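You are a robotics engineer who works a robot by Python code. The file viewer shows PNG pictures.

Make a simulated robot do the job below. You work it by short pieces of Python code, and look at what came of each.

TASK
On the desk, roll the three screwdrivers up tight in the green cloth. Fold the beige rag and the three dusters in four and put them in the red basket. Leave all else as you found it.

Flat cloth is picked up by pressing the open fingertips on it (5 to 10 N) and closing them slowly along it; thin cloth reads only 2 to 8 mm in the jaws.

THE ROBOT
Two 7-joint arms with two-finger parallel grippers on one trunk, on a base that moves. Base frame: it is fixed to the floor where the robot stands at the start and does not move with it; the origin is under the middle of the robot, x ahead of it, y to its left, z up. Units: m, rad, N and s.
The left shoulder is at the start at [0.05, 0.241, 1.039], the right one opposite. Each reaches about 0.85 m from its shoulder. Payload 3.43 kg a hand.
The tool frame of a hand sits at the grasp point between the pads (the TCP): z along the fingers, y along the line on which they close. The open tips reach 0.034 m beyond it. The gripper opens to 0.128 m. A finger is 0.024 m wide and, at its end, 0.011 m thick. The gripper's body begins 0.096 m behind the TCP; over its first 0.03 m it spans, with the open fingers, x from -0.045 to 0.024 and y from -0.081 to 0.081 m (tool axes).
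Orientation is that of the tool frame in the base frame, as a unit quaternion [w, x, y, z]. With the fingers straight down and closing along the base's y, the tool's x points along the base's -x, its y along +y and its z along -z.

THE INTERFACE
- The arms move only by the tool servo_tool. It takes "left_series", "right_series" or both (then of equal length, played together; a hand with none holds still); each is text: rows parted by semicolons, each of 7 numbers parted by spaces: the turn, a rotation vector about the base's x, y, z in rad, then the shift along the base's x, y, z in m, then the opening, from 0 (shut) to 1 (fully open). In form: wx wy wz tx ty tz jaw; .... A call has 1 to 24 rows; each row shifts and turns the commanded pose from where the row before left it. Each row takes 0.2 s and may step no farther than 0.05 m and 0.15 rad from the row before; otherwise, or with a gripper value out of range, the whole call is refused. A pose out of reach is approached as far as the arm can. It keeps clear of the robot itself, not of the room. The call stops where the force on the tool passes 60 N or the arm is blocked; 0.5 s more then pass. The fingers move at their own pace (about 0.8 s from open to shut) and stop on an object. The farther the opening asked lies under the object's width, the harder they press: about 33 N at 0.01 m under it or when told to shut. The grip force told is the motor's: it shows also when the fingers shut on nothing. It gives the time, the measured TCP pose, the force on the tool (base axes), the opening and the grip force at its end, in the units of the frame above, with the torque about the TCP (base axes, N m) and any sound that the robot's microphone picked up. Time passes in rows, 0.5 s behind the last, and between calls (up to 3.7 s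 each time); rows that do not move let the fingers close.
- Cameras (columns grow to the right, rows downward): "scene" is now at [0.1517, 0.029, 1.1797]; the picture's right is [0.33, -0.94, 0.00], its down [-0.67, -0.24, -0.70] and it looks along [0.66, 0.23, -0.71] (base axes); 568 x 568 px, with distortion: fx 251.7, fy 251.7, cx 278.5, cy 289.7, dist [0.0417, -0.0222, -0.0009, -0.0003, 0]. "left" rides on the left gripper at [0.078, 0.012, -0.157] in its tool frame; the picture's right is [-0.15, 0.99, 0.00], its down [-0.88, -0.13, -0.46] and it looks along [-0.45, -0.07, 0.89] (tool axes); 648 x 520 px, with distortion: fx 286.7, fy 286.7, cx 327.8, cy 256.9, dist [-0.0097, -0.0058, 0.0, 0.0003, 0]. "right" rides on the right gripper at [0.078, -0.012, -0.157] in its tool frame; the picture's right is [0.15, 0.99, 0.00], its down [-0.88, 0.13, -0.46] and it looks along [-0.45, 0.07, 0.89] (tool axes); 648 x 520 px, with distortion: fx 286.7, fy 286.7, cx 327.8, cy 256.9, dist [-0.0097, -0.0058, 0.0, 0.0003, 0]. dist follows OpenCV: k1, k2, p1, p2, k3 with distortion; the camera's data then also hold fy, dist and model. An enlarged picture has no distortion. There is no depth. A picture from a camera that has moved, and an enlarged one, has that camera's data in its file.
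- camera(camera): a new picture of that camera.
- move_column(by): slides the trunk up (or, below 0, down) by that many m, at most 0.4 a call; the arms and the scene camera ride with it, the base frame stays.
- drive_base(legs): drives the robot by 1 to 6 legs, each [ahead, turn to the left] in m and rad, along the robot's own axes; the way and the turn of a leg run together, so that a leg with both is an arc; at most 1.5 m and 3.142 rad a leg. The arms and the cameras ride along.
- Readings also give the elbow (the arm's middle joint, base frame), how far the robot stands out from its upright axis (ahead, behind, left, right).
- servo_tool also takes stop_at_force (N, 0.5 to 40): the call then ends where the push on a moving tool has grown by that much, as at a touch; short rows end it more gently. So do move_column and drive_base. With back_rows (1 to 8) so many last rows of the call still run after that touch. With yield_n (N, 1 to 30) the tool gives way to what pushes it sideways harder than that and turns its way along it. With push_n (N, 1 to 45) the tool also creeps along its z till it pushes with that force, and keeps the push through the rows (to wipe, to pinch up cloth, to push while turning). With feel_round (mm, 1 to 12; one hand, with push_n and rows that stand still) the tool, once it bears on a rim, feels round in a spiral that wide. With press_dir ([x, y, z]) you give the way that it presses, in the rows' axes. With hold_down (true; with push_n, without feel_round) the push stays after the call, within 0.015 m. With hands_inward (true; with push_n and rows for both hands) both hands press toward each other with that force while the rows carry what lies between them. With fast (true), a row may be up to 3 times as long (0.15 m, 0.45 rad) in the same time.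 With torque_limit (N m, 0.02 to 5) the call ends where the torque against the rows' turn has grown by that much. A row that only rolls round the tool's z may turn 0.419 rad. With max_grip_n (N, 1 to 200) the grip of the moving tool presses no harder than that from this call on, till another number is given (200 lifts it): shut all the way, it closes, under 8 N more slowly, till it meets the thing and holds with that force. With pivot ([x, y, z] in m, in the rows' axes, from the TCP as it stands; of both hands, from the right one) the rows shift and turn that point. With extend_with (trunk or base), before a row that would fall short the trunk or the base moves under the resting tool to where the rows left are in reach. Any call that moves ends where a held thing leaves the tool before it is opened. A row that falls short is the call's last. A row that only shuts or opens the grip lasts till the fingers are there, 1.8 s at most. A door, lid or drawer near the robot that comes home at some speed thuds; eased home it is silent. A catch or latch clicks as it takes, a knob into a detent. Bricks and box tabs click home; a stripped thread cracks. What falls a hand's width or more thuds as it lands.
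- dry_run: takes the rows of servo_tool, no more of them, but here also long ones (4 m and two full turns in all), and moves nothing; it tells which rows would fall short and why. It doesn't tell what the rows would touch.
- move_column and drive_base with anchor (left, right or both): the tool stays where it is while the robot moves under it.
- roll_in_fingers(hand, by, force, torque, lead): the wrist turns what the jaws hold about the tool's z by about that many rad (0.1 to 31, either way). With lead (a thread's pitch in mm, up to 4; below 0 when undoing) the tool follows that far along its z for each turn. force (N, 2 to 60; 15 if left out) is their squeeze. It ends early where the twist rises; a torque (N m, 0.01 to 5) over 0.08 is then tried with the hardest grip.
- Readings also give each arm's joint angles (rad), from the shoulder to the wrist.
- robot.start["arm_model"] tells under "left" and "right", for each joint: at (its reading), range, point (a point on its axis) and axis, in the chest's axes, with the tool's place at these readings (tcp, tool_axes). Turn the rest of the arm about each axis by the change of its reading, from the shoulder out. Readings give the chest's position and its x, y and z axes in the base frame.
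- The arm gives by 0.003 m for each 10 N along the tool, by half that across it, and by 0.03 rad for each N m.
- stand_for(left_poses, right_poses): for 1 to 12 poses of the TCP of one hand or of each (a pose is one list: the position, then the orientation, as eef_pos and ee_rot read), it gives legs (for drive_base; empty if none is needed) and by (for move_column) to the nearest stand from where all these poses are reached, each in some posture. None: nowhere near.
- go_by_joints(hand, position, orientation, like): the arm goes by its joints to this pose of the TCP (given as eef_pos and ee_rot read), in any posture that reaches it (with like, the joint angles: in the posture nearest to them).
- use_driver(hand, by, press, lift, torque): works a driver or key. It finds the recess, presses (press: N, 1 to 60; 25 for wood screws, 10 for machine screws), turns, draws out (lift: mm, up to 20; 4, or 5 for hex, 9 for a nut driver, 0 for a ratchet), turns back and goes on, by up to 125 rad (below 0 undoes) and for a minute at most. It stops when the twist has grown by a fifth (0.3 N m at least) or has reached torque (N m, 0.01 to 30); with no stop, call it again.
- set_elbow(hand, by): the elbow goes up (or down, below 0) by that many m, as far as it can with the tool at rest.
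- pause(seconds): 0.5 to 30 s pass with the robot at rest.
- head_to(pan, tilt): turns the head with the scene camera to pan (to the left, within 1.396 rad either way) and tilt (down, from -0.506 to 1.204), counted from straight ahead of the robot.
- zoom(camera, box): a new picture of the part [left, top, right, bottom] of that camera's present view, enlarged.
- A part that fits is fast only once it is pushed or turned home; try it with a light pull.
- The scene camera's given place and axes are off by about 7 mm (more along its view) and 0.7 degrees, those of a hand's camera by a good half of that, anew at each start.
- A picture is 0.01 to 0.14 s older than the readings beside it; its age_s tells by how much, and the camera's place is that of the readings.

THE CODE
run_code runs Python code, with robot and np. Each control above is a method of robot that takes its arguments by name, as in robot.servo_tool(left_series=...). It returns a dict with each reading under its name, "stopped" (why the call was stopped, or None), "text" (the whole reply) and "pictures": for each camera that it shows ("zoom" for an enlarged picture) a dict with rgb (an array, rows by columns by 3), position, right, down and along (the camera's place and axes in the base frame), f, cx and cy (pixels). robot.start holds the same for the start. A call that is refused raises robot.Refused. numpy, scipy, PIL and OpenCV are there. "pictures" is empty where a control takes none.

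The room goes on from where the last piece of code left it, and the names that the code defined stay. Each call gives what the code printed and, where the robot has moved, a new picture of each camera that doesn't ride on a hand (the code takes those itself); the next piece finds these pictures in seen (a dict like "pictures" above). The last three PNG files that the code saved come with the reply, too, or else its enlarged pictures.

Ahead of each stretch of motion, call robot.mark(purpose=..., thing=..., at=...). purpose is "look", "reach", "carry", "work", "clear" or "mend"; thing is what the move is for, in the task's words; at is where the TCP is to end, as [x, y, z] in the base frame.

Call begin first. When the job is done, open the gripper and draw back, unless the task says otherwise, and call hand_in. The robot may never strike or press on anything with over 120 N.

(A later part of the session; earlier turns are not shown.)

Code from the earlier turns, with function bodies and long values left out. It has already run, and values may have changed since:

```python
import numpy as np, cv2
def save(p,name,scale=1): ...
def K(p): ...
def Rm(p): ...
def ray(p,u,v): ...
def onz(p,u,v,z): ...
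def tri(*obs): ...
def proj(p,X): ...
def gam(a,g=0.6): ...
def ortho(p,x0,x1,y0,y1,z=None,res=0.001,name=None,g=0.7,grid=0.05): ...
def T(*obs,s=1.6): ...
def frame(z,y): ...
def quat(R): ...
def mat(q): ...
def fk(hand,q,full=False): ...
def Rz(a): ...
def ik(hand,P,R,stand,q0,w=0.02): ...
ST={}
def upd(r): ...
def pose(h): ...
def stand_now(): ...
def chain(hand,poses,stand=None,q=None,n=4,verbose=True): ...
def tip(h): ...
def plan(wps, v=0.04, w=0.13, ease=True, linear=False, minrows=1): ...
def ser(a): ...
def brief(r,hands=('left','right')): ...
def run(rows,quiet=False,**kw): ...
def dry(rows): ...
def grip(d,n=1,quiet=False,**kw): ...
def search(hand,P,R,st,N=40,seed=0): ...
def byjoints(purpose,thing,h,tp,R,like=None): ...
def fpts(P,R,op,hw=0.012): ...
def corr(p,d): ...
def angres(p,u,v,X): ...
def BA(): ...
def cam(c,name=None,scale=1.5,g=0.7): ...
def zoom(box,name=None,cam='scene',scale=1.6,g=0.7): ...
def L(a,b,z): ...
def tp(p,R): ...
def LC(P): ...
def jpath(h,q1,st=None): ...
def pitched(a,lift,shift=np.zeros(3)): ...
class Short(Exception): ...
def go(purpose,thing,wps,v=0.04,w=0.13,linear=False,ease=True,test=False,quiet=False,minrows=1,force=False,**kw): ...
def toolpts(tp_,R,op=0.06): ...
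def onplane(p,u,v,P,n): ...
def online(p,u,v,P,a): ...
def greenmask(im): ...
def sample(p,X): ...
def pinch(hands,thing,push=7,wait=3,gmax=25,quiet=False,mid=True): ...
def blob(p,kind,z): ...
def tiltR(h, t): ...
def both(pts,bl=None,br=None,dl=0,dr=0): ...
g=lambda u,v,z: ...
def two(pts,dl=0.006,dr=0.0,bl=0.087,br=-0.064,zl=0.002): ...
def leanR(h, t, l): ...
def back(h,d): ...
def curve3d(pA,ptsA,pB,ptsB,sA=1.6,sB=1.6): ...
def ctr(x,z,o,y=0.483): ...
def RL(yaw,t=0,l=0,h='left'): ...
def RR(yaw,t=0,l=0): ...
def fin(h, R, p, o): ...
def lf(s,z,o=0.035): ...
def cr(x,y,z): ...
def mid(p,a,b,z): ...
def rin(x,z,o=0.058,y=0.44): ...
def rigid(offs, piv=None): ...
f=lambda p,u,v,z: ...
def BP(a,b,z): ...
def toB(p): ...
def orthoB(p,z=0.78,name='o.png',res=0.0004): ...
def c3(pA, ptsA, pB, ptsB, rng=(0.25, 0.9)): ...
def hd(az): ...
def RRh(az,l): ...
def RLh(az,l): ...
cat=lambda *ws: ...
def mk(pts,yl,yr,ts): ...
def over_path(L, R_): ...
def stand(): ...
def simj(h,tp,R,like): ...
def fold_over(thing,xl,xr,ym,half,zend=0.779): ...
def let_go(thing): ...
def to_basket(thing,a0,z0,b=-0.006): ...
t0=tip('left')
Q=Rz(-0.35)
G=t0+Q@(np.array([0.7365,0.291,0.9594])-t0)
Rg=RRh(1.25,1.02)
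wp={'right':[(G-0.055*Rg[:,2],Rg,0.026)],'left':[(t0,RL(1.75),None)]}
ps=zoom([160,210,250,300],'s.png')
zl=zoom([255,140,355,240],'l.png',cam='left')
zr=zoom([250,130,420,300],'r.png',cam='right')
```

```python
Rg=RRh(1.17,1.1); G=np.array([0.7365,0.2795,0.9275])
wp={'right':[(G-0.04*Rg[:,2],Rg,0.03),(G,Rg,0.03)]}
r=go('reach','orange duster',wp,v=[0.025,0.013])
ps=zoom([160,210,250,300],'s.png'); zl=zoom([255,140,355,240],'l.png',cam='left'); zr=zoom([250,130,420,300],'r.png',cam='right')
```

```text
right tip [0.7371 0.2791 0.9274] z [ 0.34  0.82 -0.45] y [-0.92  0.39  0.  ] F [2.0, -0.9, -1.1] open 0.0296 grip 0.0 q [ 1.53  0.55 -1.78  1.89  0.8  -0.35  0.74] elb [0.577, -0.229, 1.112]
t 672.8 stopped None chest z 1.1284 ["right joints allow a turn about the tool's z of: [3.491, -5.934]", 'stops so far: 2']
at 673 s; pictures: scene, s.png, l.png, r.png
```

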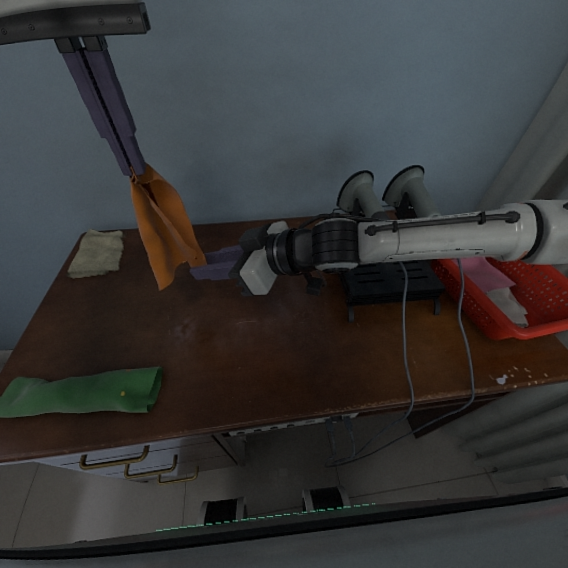

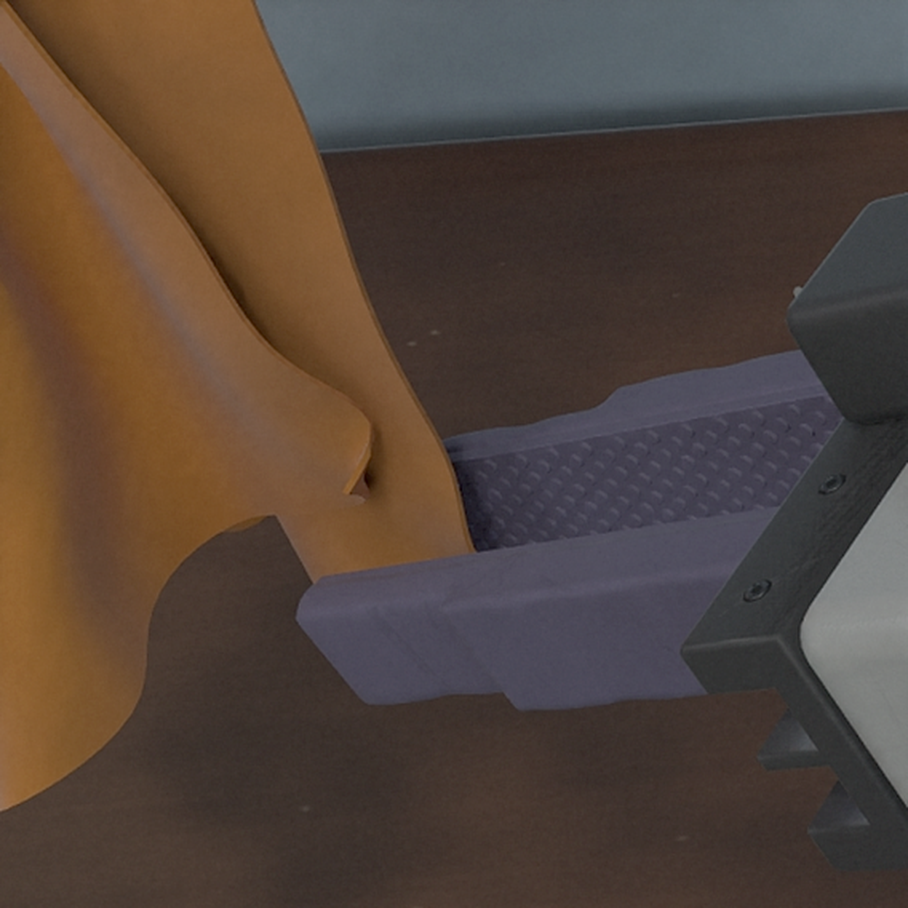

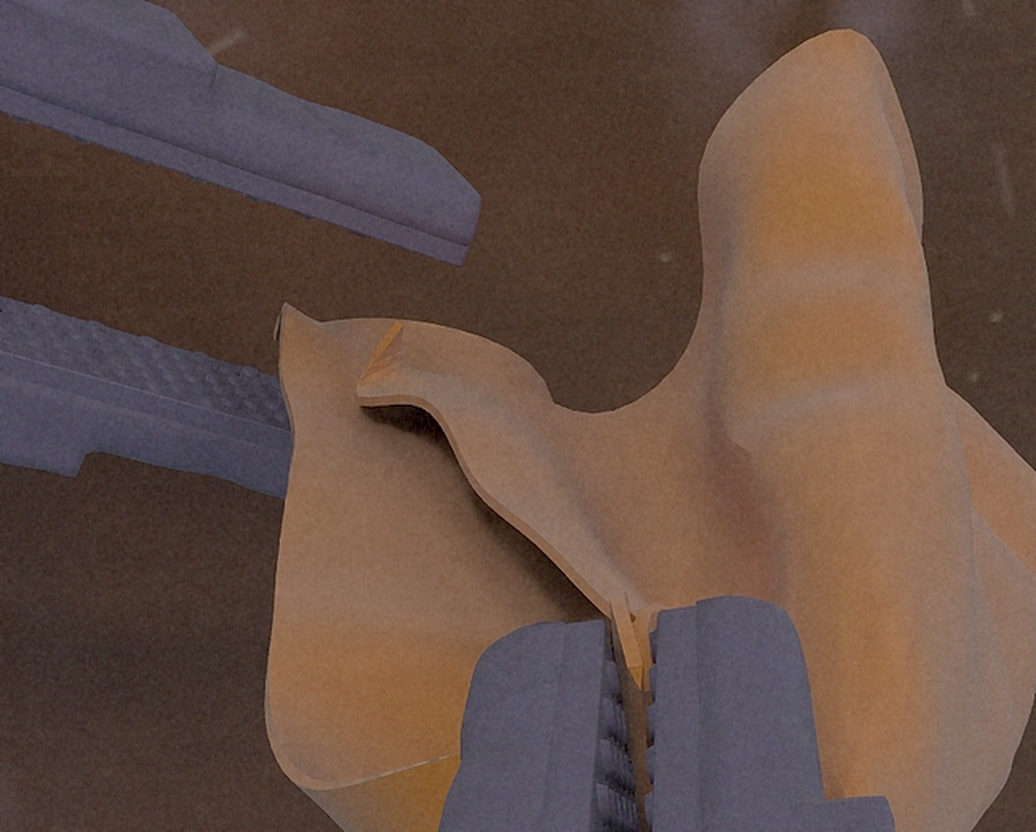

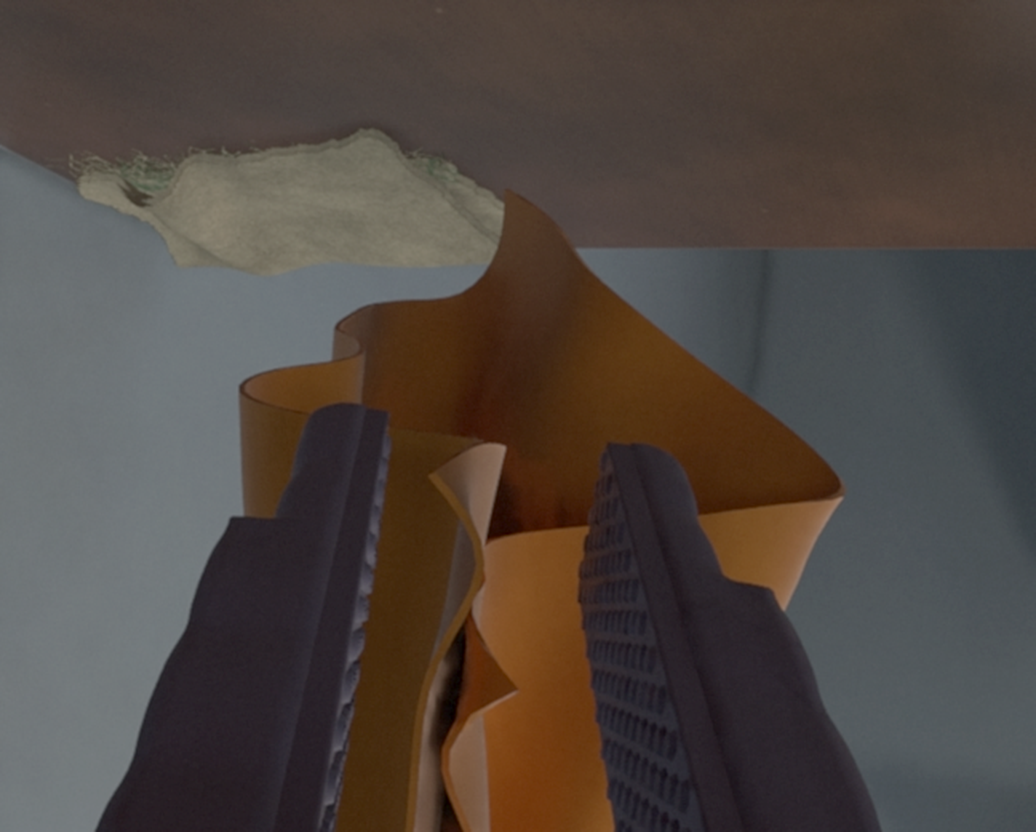

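```python
robot.mark(purpose='work',thing='orange duster',at=[float(x) for x in pose('right')[0]])
grip({'right':0},max_grip_n=25)
assert ST['right_opening']>0.0008
wp={'right':[([0.725,0.24,0.97],RRh(1.1,0.75),None),([0.715,0.20,1.05],RRh(1.3,0.35),None),([0.71,0.20,1.125],RR(0,0,-0.03),None)],
    'left':[([0.73,0.34,1.115],RL(1.3,0,0.05),None),([0.725,0.36,1.08],RL(0.7,0,0.4),None),([0.71,0.315,0.985],RL(0.15,0,0.95),None)]}
if go('work','orange duster',wp,v=0.035,test=True):
    r=go('work','orange duster',wp,v=0.035)
    robot.mark(purpose='clear',thing='orange duster',at=[float(x) for x in pose('left')[0]])
    grip({'left':0.03},max_grip_n=200,quiet=True)
    r=go('clear','orange duster',{'left':[(back('left',0.04),None,None),([0.70,0.375,0.975],RL(0.15,0,1.1),None)]},v=0.025)
ps=zoom([150,140,340,350],'s.png'); zl=zoom([235,140,415,320],'l.png',cam='left'); pr=cam('right','r.png')
```

```text
right tip [0.7372 0.2792 0.928 ] z [ 0.34  0.82 -0.45] y [-0.92  0.39  0.  ] F [1.7, -1.1, -2.1] open 0.0019 grip 32.8 q [ 1.53  0.55 -1.78  1.89  0.8  -0.35  0.74] elb [0.577, -0.229, 1.113]
t 674.1 stopped None chest z 1.1284 ["right joints allow a turn about the tool's z of: [3.491, -5.934]", 'stops so far: 2']
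17 rows every row is in reach
right tip [0.7093 0.2001 1.1244] z [ 0.   -0.03 -1.  ] y [-1. -0. -0.] F [1.4, -0.6, -2.3] open 0.0019 grip 33.2 q [ 2.19 -0.13 -1.72  0.79  2.15 -1.86 -0.57] elb [0.5421, -0.026, 1.303]
left tip [0.7104 0.3147 0.9855] z [ 0.13 -0.81 -0.57] y [0.99 0.16 0.01] F [-0.3, 0.9, 1.0] open 0.0027 grip 14.0 q [ 1.47  1.12 -1.4   1.69  2.34 -1.1  -1.08] elb [0.404, 0.661, 1.116]
t 678.0 stopped None chest z 1.1284 ["left joints allow a turn about the tool's z of: [2.094, -4.363]", "right joints allow a turn about the tool's z of: [3.665, -2.443]", 'stops so far: 2']
left tip [0.6993 0.3748 0.975 ] z [ 0.13 -0.88 -0.45] y [ 0.99  0.15 -0.  ] F [0.7, 1.0, -0.3] open 0.0298 grip 0.0 q [ 1.31  1.23 -1.33  1.58  2.55 -1.19 -1.38] elb [0.369, 0.675, 1.101]
t 680.4 stopped None chest z 1.1284 ["left joints allow a turn about the tool's z of: [1.745, -4.538]", 'stops so far: 2']
at 682 s; pictures: scene, s.png, l.png, r.png
```

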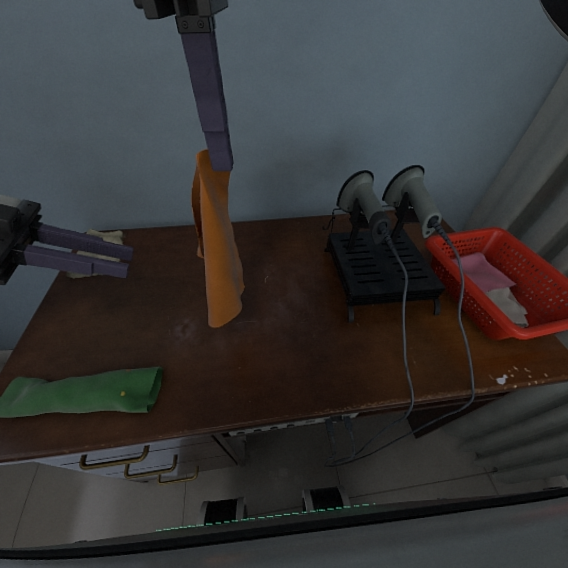

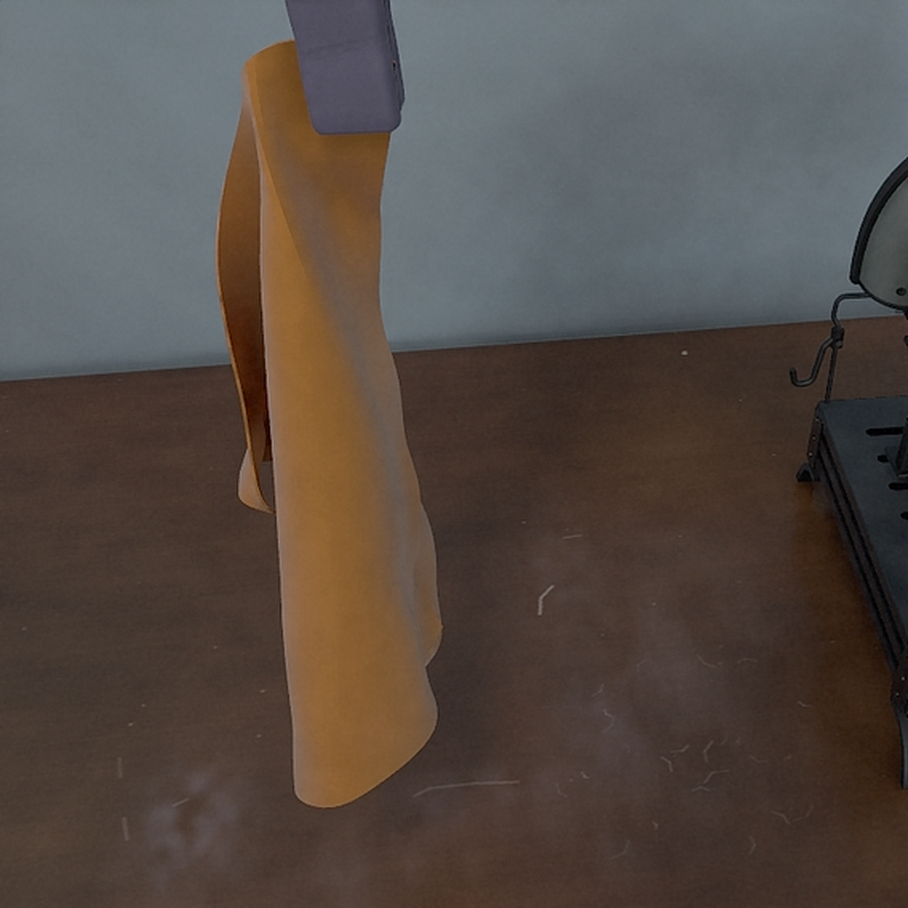

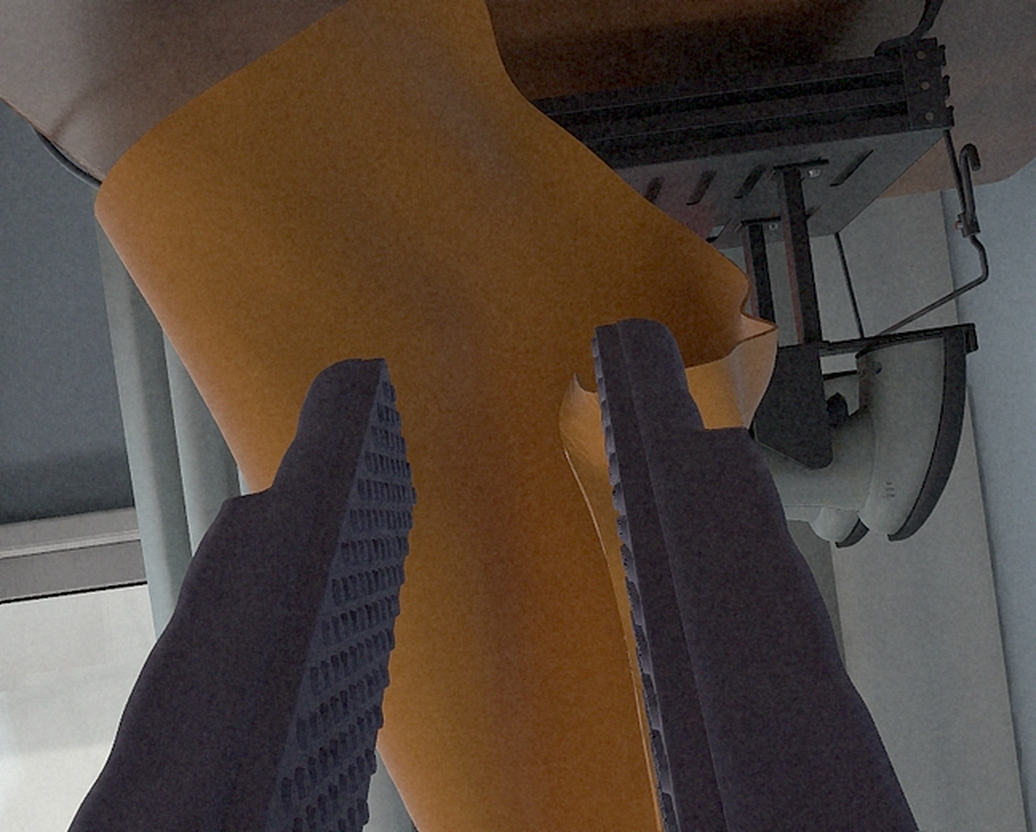

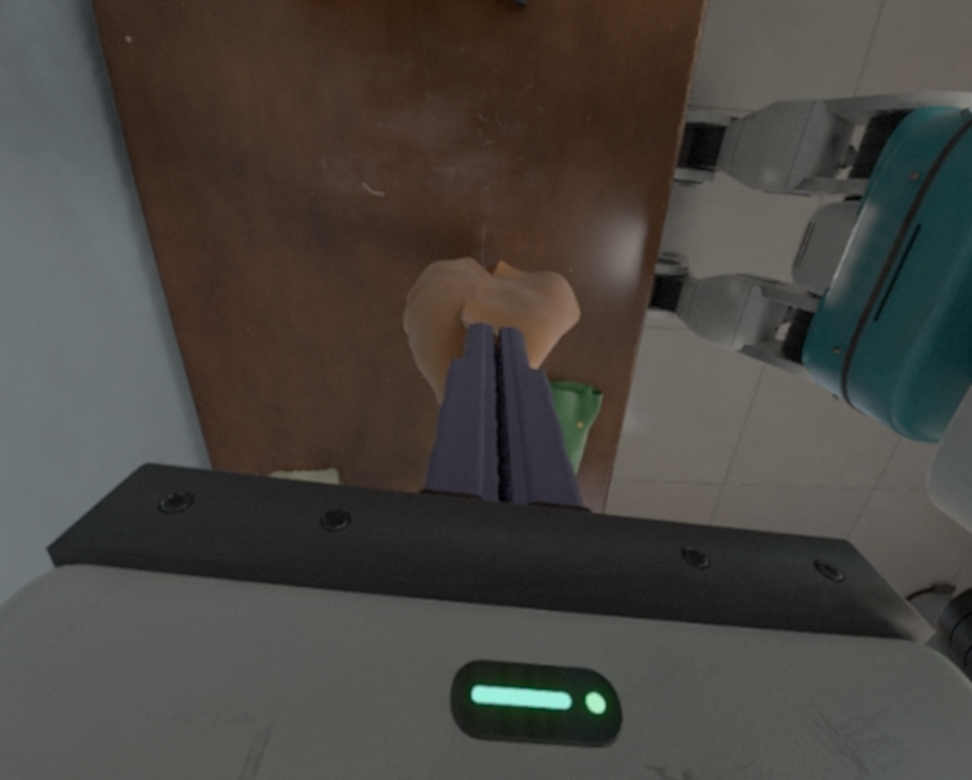

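```python
wp={'right':[([0.71,0.215,1.12],RR(-1.15,0,0),None)],'left':[([0.70,0.36,0.975],RL(0.2,0,1.15),None)]}
if go('work','orange duster',wp,w=0.13,test=True): r=go('work','orange duster',wp,w=0.13)
ps=zoom([160,200,270,330],'s.png'); zl=zoom([255,150,405,300],'l.png',cam='left')
```

```text
11 rows every row is in reach
right tip [0.7108 0.2153 1.12  ] z [-0.01  0.   -1.  ] y [-0.41  0.91  0.  ] F [1.1, -2.1, -1.0] open 0.0019 grip 32.7 q [ 2.22 -0.18 -1.85  0.72  2.29 -1.81  0.54] elb [0.534, -0.011, 1.307]
left tip [0.7004 0.3601 0.9754] z [ 0.18 -0.89 -0.41] y [ 0.98  0.2  -0.  ] F [1.4, 1.8, 0.1] open 0.0298 grip 0.1 q [ 1.26  1.26 -1.32  1.65  2.58 -1.08 -1.37] elb [0.36, 0.677, 1.098]
t 685.6 stopped None chest z 1.1279 ["left joints allow a turn about the tool's z of: [1.745, -4.538]", "right joints allow a turn about the tool's z of: [2.094, -3.665]", 'stops so far: 2']
at 686 s; pictures: scene, s.png, l.png
```

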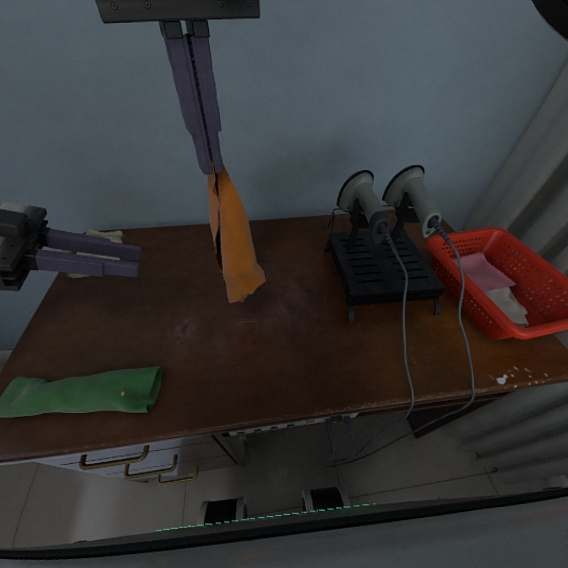

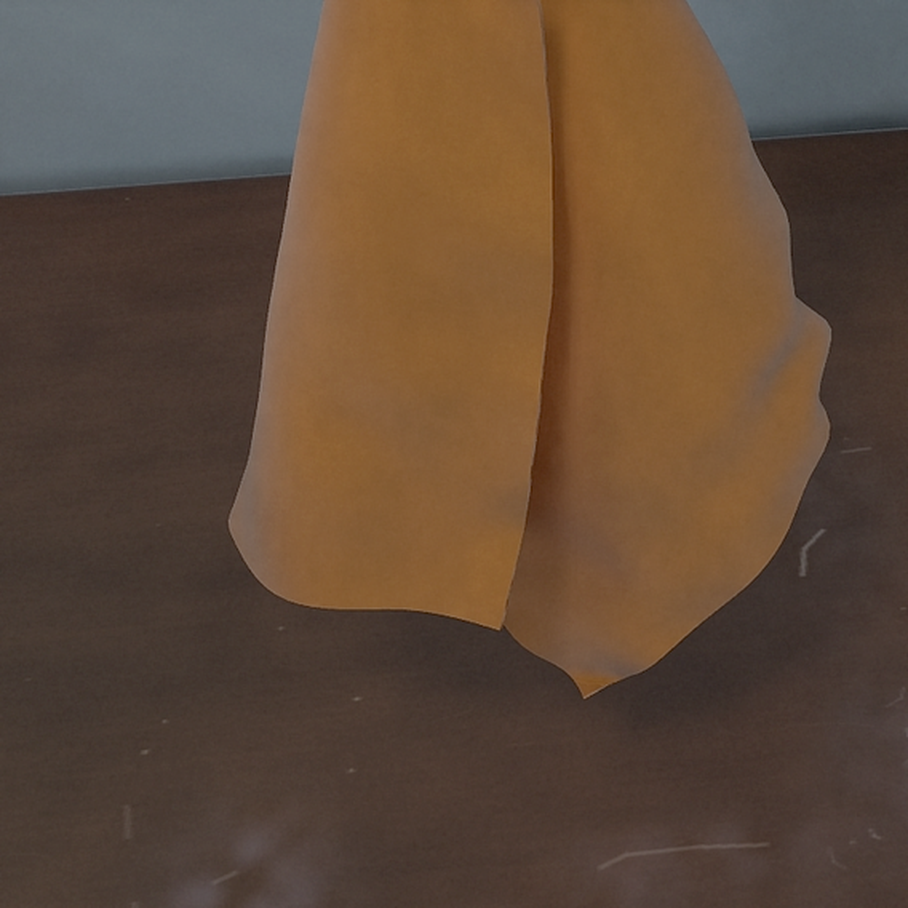

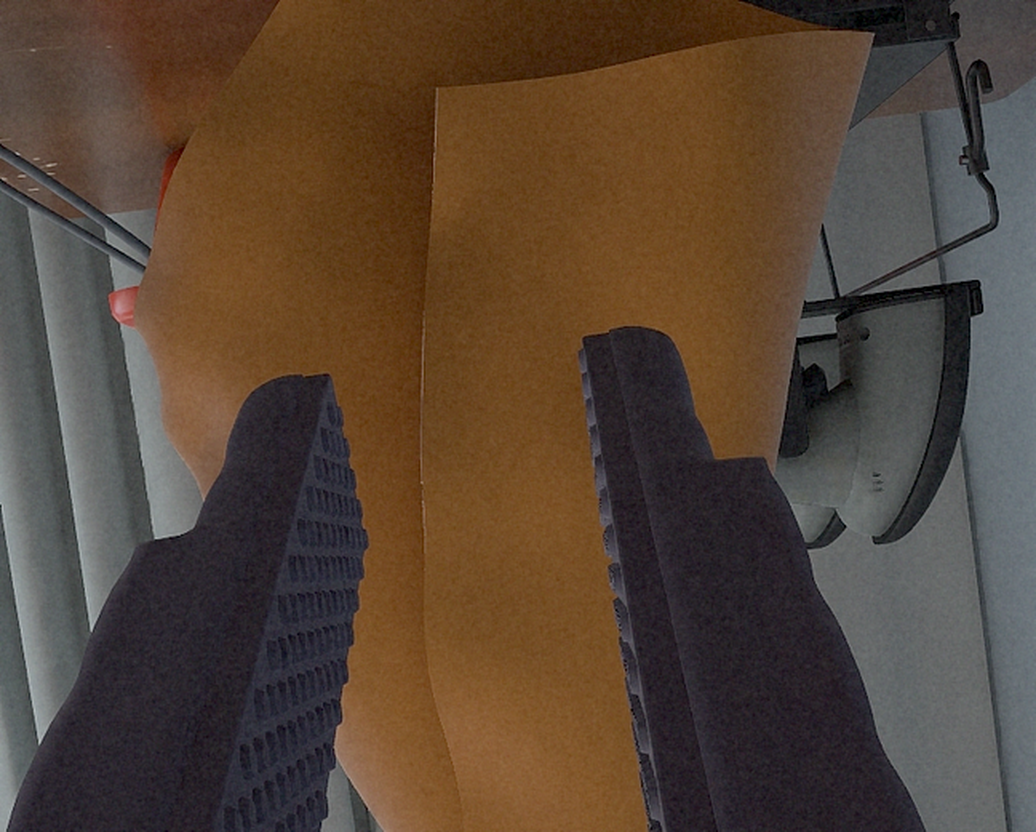

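```python
ps=zoom([160,150,320,320],'s.png'); zl=zoom([225,120,425,330],'l.png',cam='left'); zr=zoom([220,110,440,320],'r.png',cam='right')
```

```text
at 691 s; pictures: s.png, l.png, r.png
```

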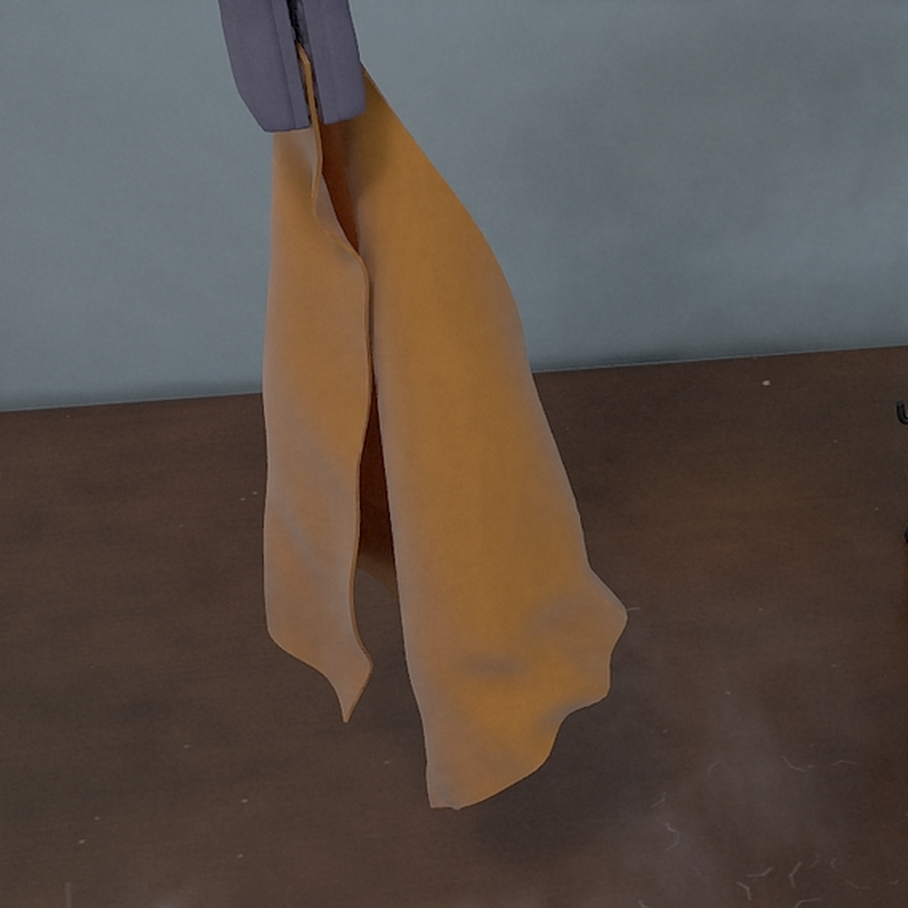

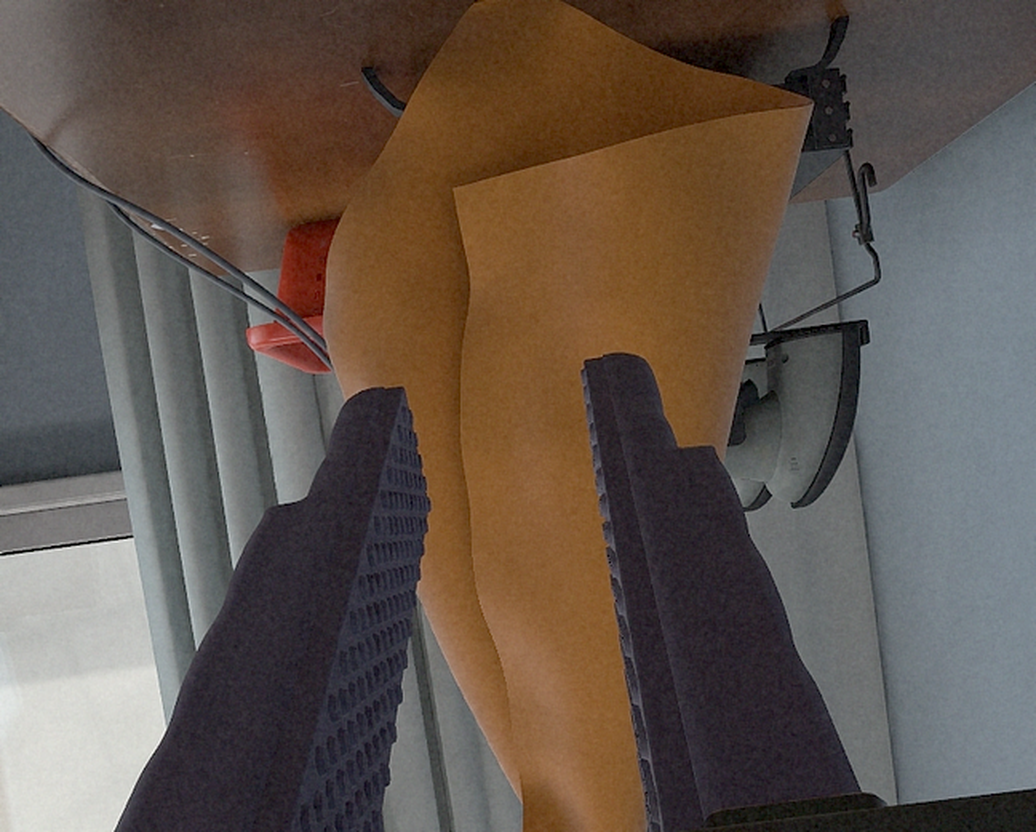

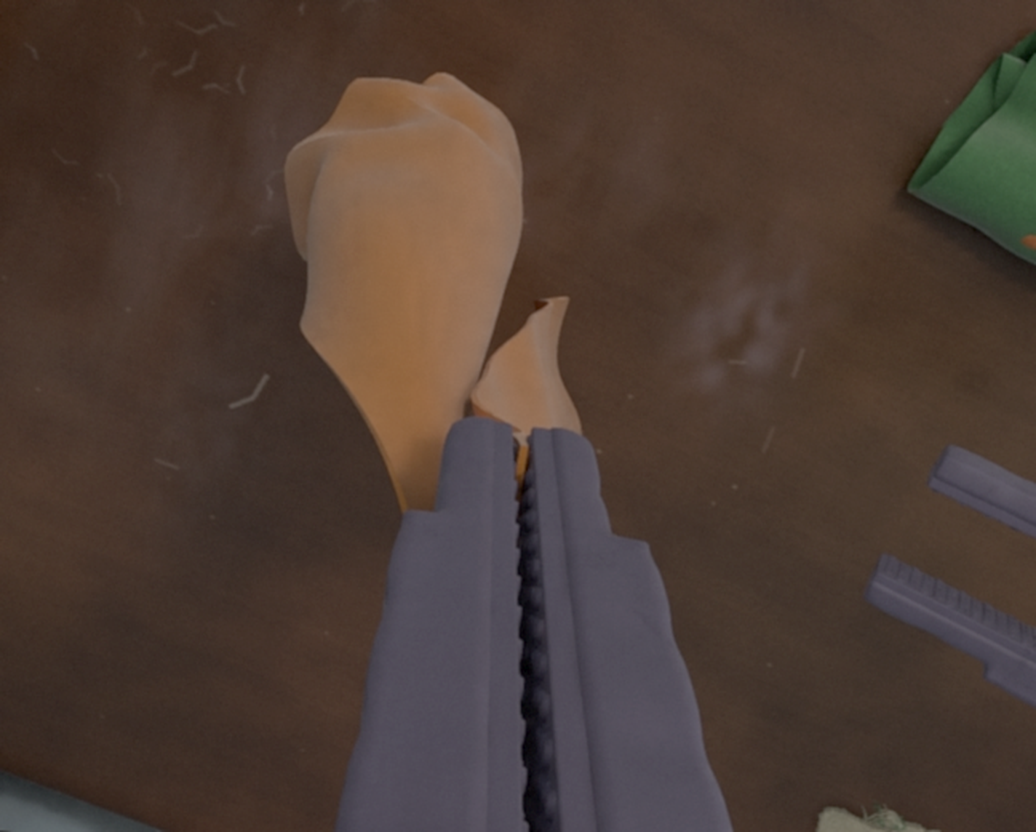

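```python
wp={'right':[([0.71,0.21,1.12],RR(0.25,0,0),None)]}
r=go('mend','orange duster',wp,w=0.11)
```

```text
right tip [0.7094 0.2105 1.1206] z [-0.  0. -1.] y [-0.97 -0.25 -0.  ] F [1.1, -0.8, -1.7] open 0.0019 grip 32.5 q [ 2.17 -0.13 -1.7   0.78  2.15 -1.84 -0.81] elb [0.544, -0.024, 1.299]
t 695.5 stopped None chest z 1.1283 ["right joints allow a turn about the tool's z of: [4.014, -2.269]", 'stops so far: 2']
at 696 s; pictures: scene
```

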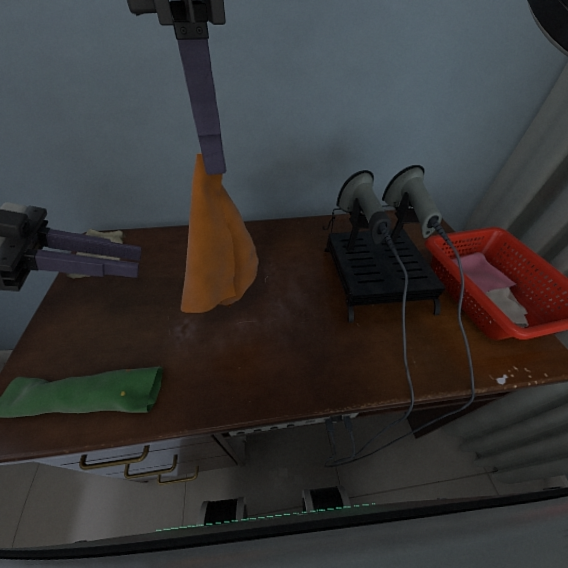

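```python
ps=zoom([160,150,320,330],'s.png'); zl=zoom([225,120,425,330],'l.png',cam='left'); zr=zoom([220,110,440,320],'r.png',cam='right')
```

```text
at 697 s; pictures: s.png, l.png, r.png
```

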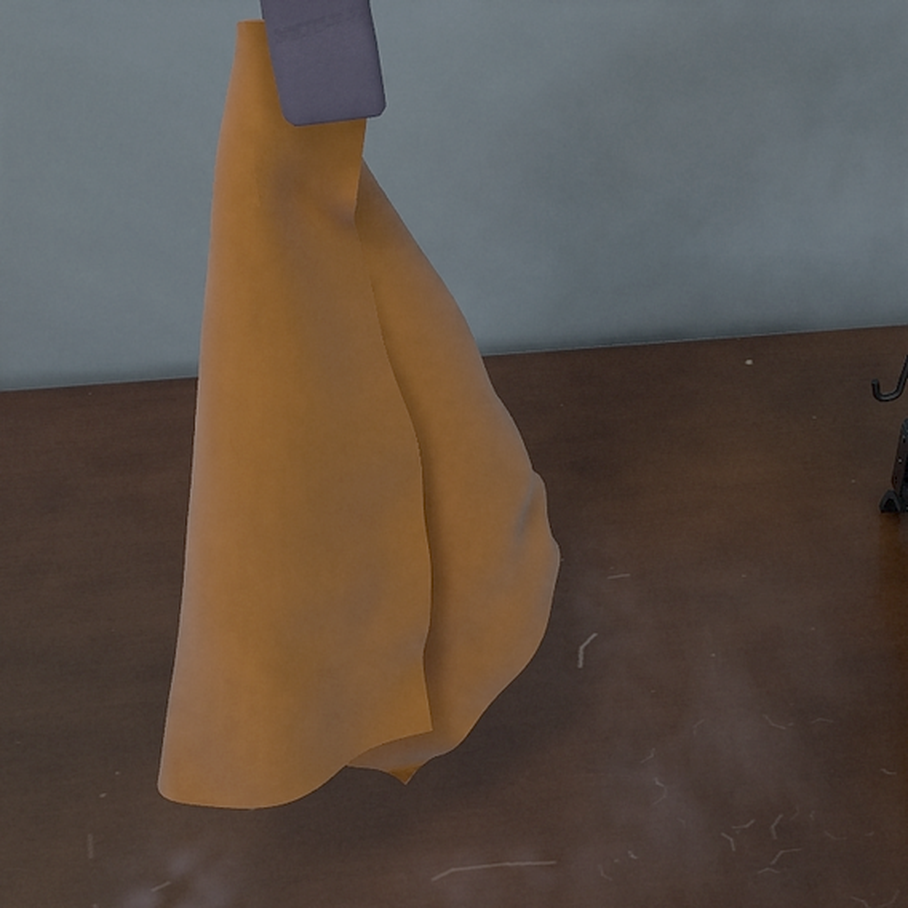

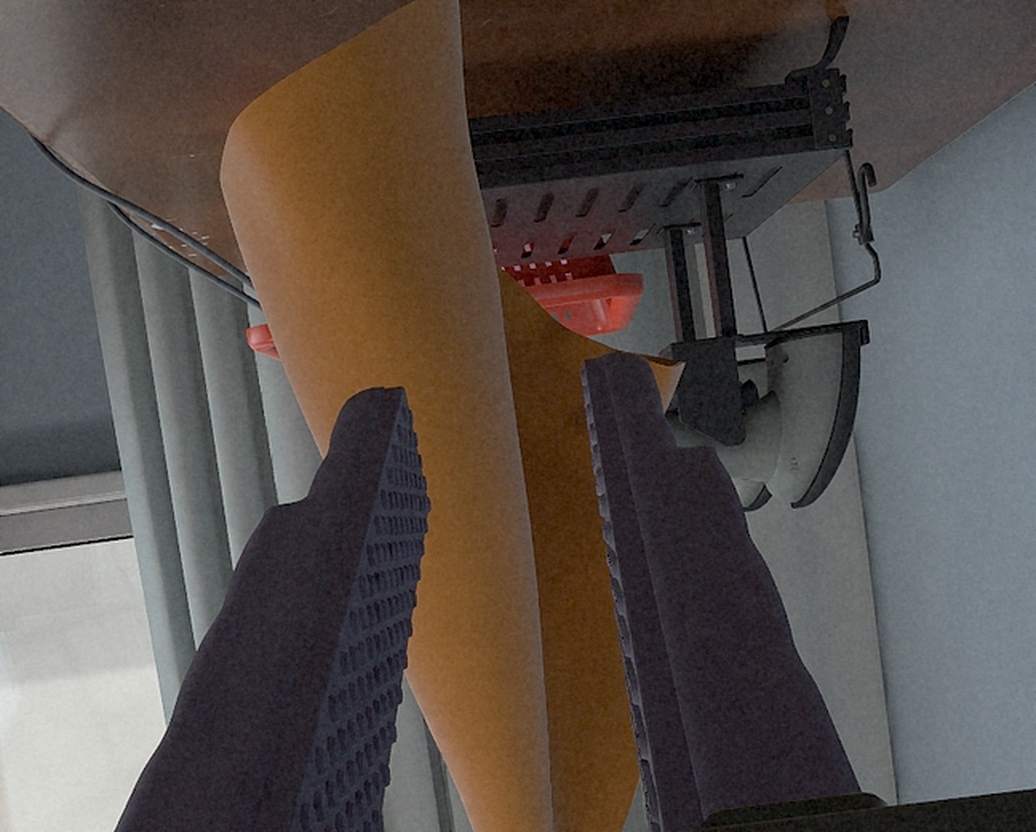

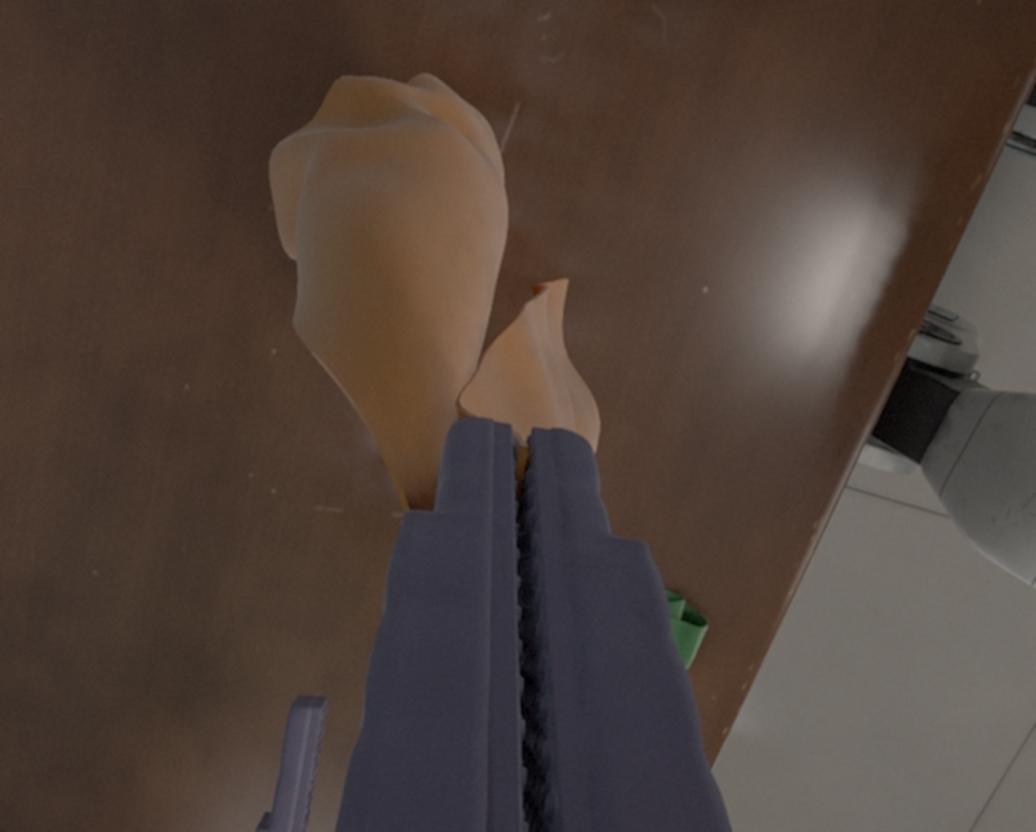

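```python
r=go('reach','orange duster',{'left':[([0.762,0.30,0.975],RLh(-1.55,1.15),None)]},v=0.025)
zl=zoom([245,140,415,310],'l.png',cam='left'); zr=zoom([250,120,370,240],'r.png',cam='right'); ps=zoom([200,200,290,320],'s.png')
```

```text
left tip [0.7617 0.2993 0.974 ] z [ 0.02 -0.91 -0.41] y [ 1.    0.02 -0.  ] F [0.5, 0.9, 0.0] open 0.0298 grip 0.1 q [ 1.33  0.87 -1.31  1.26  2.51 -1.28 -1.4 ] elb [0.465, 0.618, 1.082]
t 698.8 stopped None chest z 1.1281 ["left joints allow a turn about the tool's z of: [1.745, -4.538]", 'stops so far: 2']
at 699 s; pictures: scene, l.png, r.png, s.png
```

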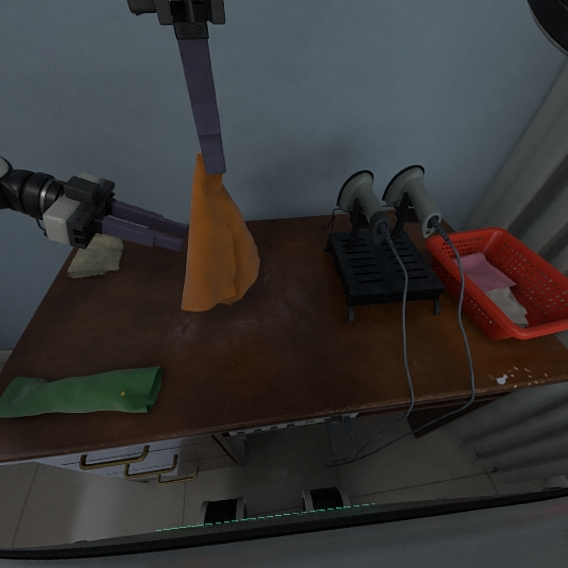

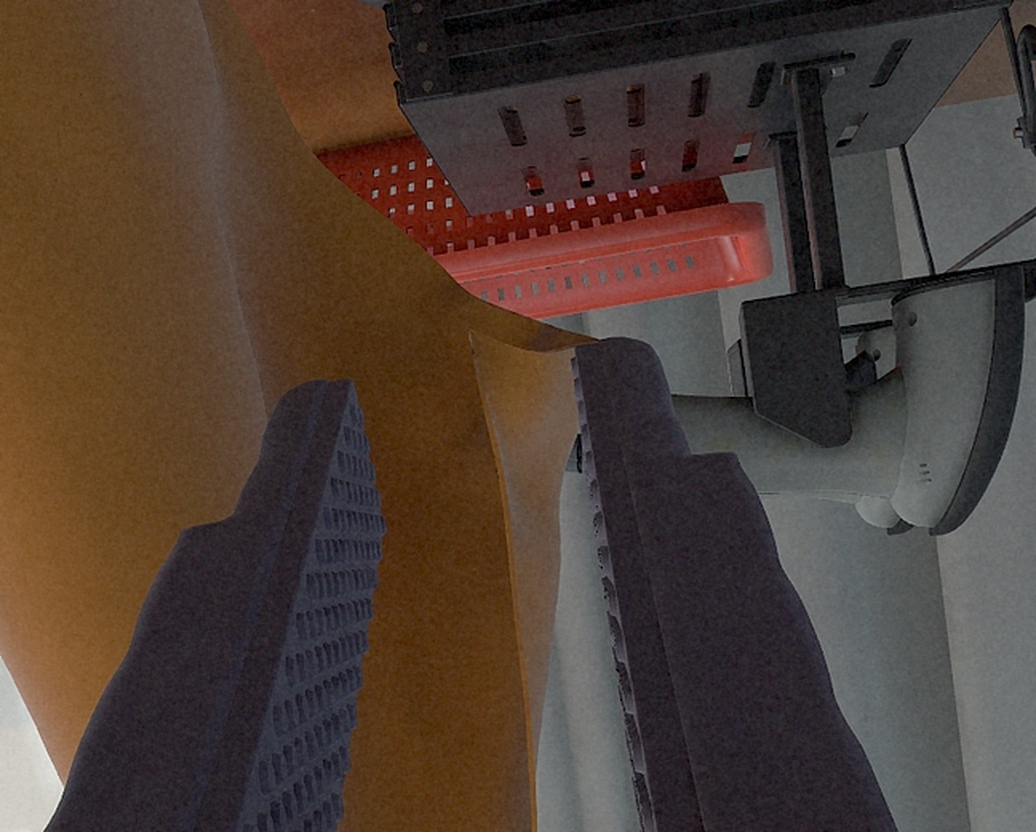

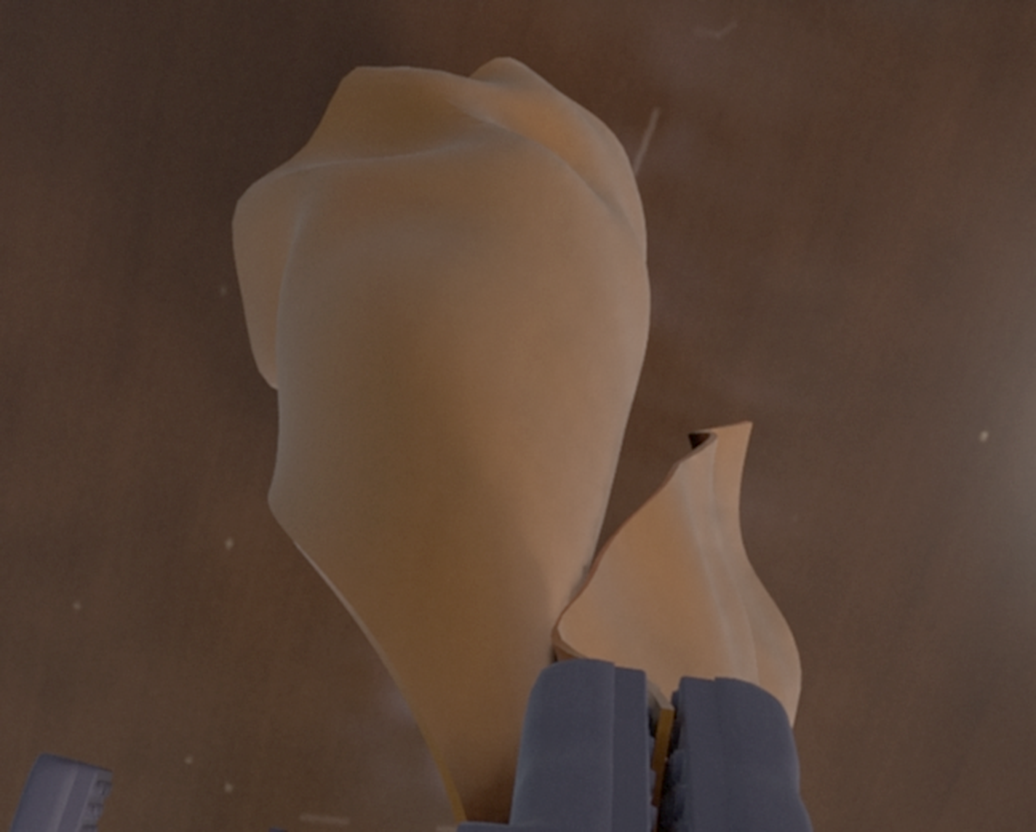

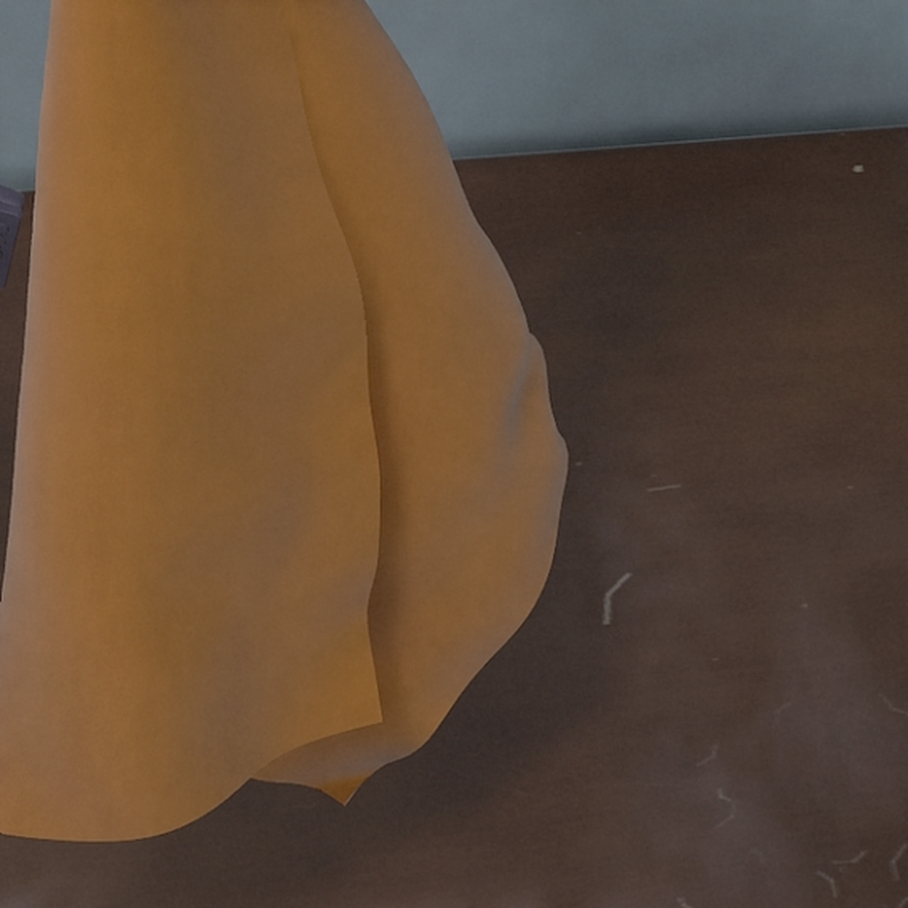

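```python
print('up'); e1=c3(zr,[(400,690),(350,610),(300,548),(268,497),(278,430)],zl,[(470,330),(476,375),(495,460),(510,560),(522,680),(530,830)],rng=(0.2,0.55))
print('lower'); e2=c3(zr,[(275,388),(255,345),(240,280),(232,220)],zl,[(470,330),(490,340),(510,348),(550,352),(600,342),(640,335)],rng=(0.25,0.55))
o,w=ray(zl,470/1.6,330/1.6)
for y in (0.21,0.2,0.19,0.18,0.17): 
    X=o+w*(y-o[1])/w[1]; print(X.round(4),(proj(zr,X[None])[0]*1.6).round())
```

```text
up
   [0.7343 0.2374 1.0478] 81.2
   [0.7445 0.2292 1.0477] 45.2
   [0.7588 0.2536 0.9525] 8.7
   [0.7619 0.2275 1.0181] 2.9
   [0.7634 0.217  1.02  ] 8.8
lower
   [0.7717 0.2274 0.9545] 0.2
   [0.7772 0.2217 0.9547] 0.4
   [0.783  0.2125 0.9534] 0.4
   [0.7874 0.2039 0.9524] 0.6
[0.7594 0.21   0.9468] [379. 314.]
[0.759  0.2    0.9455] [401. 260.]
[0.7585 0.19   0.9442] [423. 204.]
[0.7581 0.18   0.9429] [446. 148.]
[0.7576 0.17   0.9417] [469.  90.]
at 699 s; pictures: none, as the robot has not moved
```

```python
Rg=RLh(-1.28,1.3); G=np.array([0.7735,0.216,0.958])
wp={'left':[(G-0.045*Rg[:,2],Rg,0.03),(G,Rg,0.03)]}
if go('reach','orange duster',wp,v=[0.02,0.012],test=True): r=go('reach','orange duster',wp,v=[0.02,0.012])
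zl=zoom([245,140,415,310],'l.png',cam='left',g=0.55); zr=zoom([230,120,370,260],'r.png',cam='right')
```

```text
8 rows every row is in reach
left tip [0.7733 0.2171 0.9586] z [ 0.28 -0.92 -0.26] y [0.96 0.29 0.  ] F [0.6, 3.0, -0.8] open 0.0298 grip 0.0 q [ 1.11  0.9  -1.23  1.62  2.46 -0.7  -1.27] elb [0.443, 0.624, 1.041]
t 701.0 stopped None chest z 1.1275 ["left joints allow a turn about the tool's z of: [1.92, -4.538]", 'stops so far: 2']
at 701 s; pictures: scene, l.png, r.png
```

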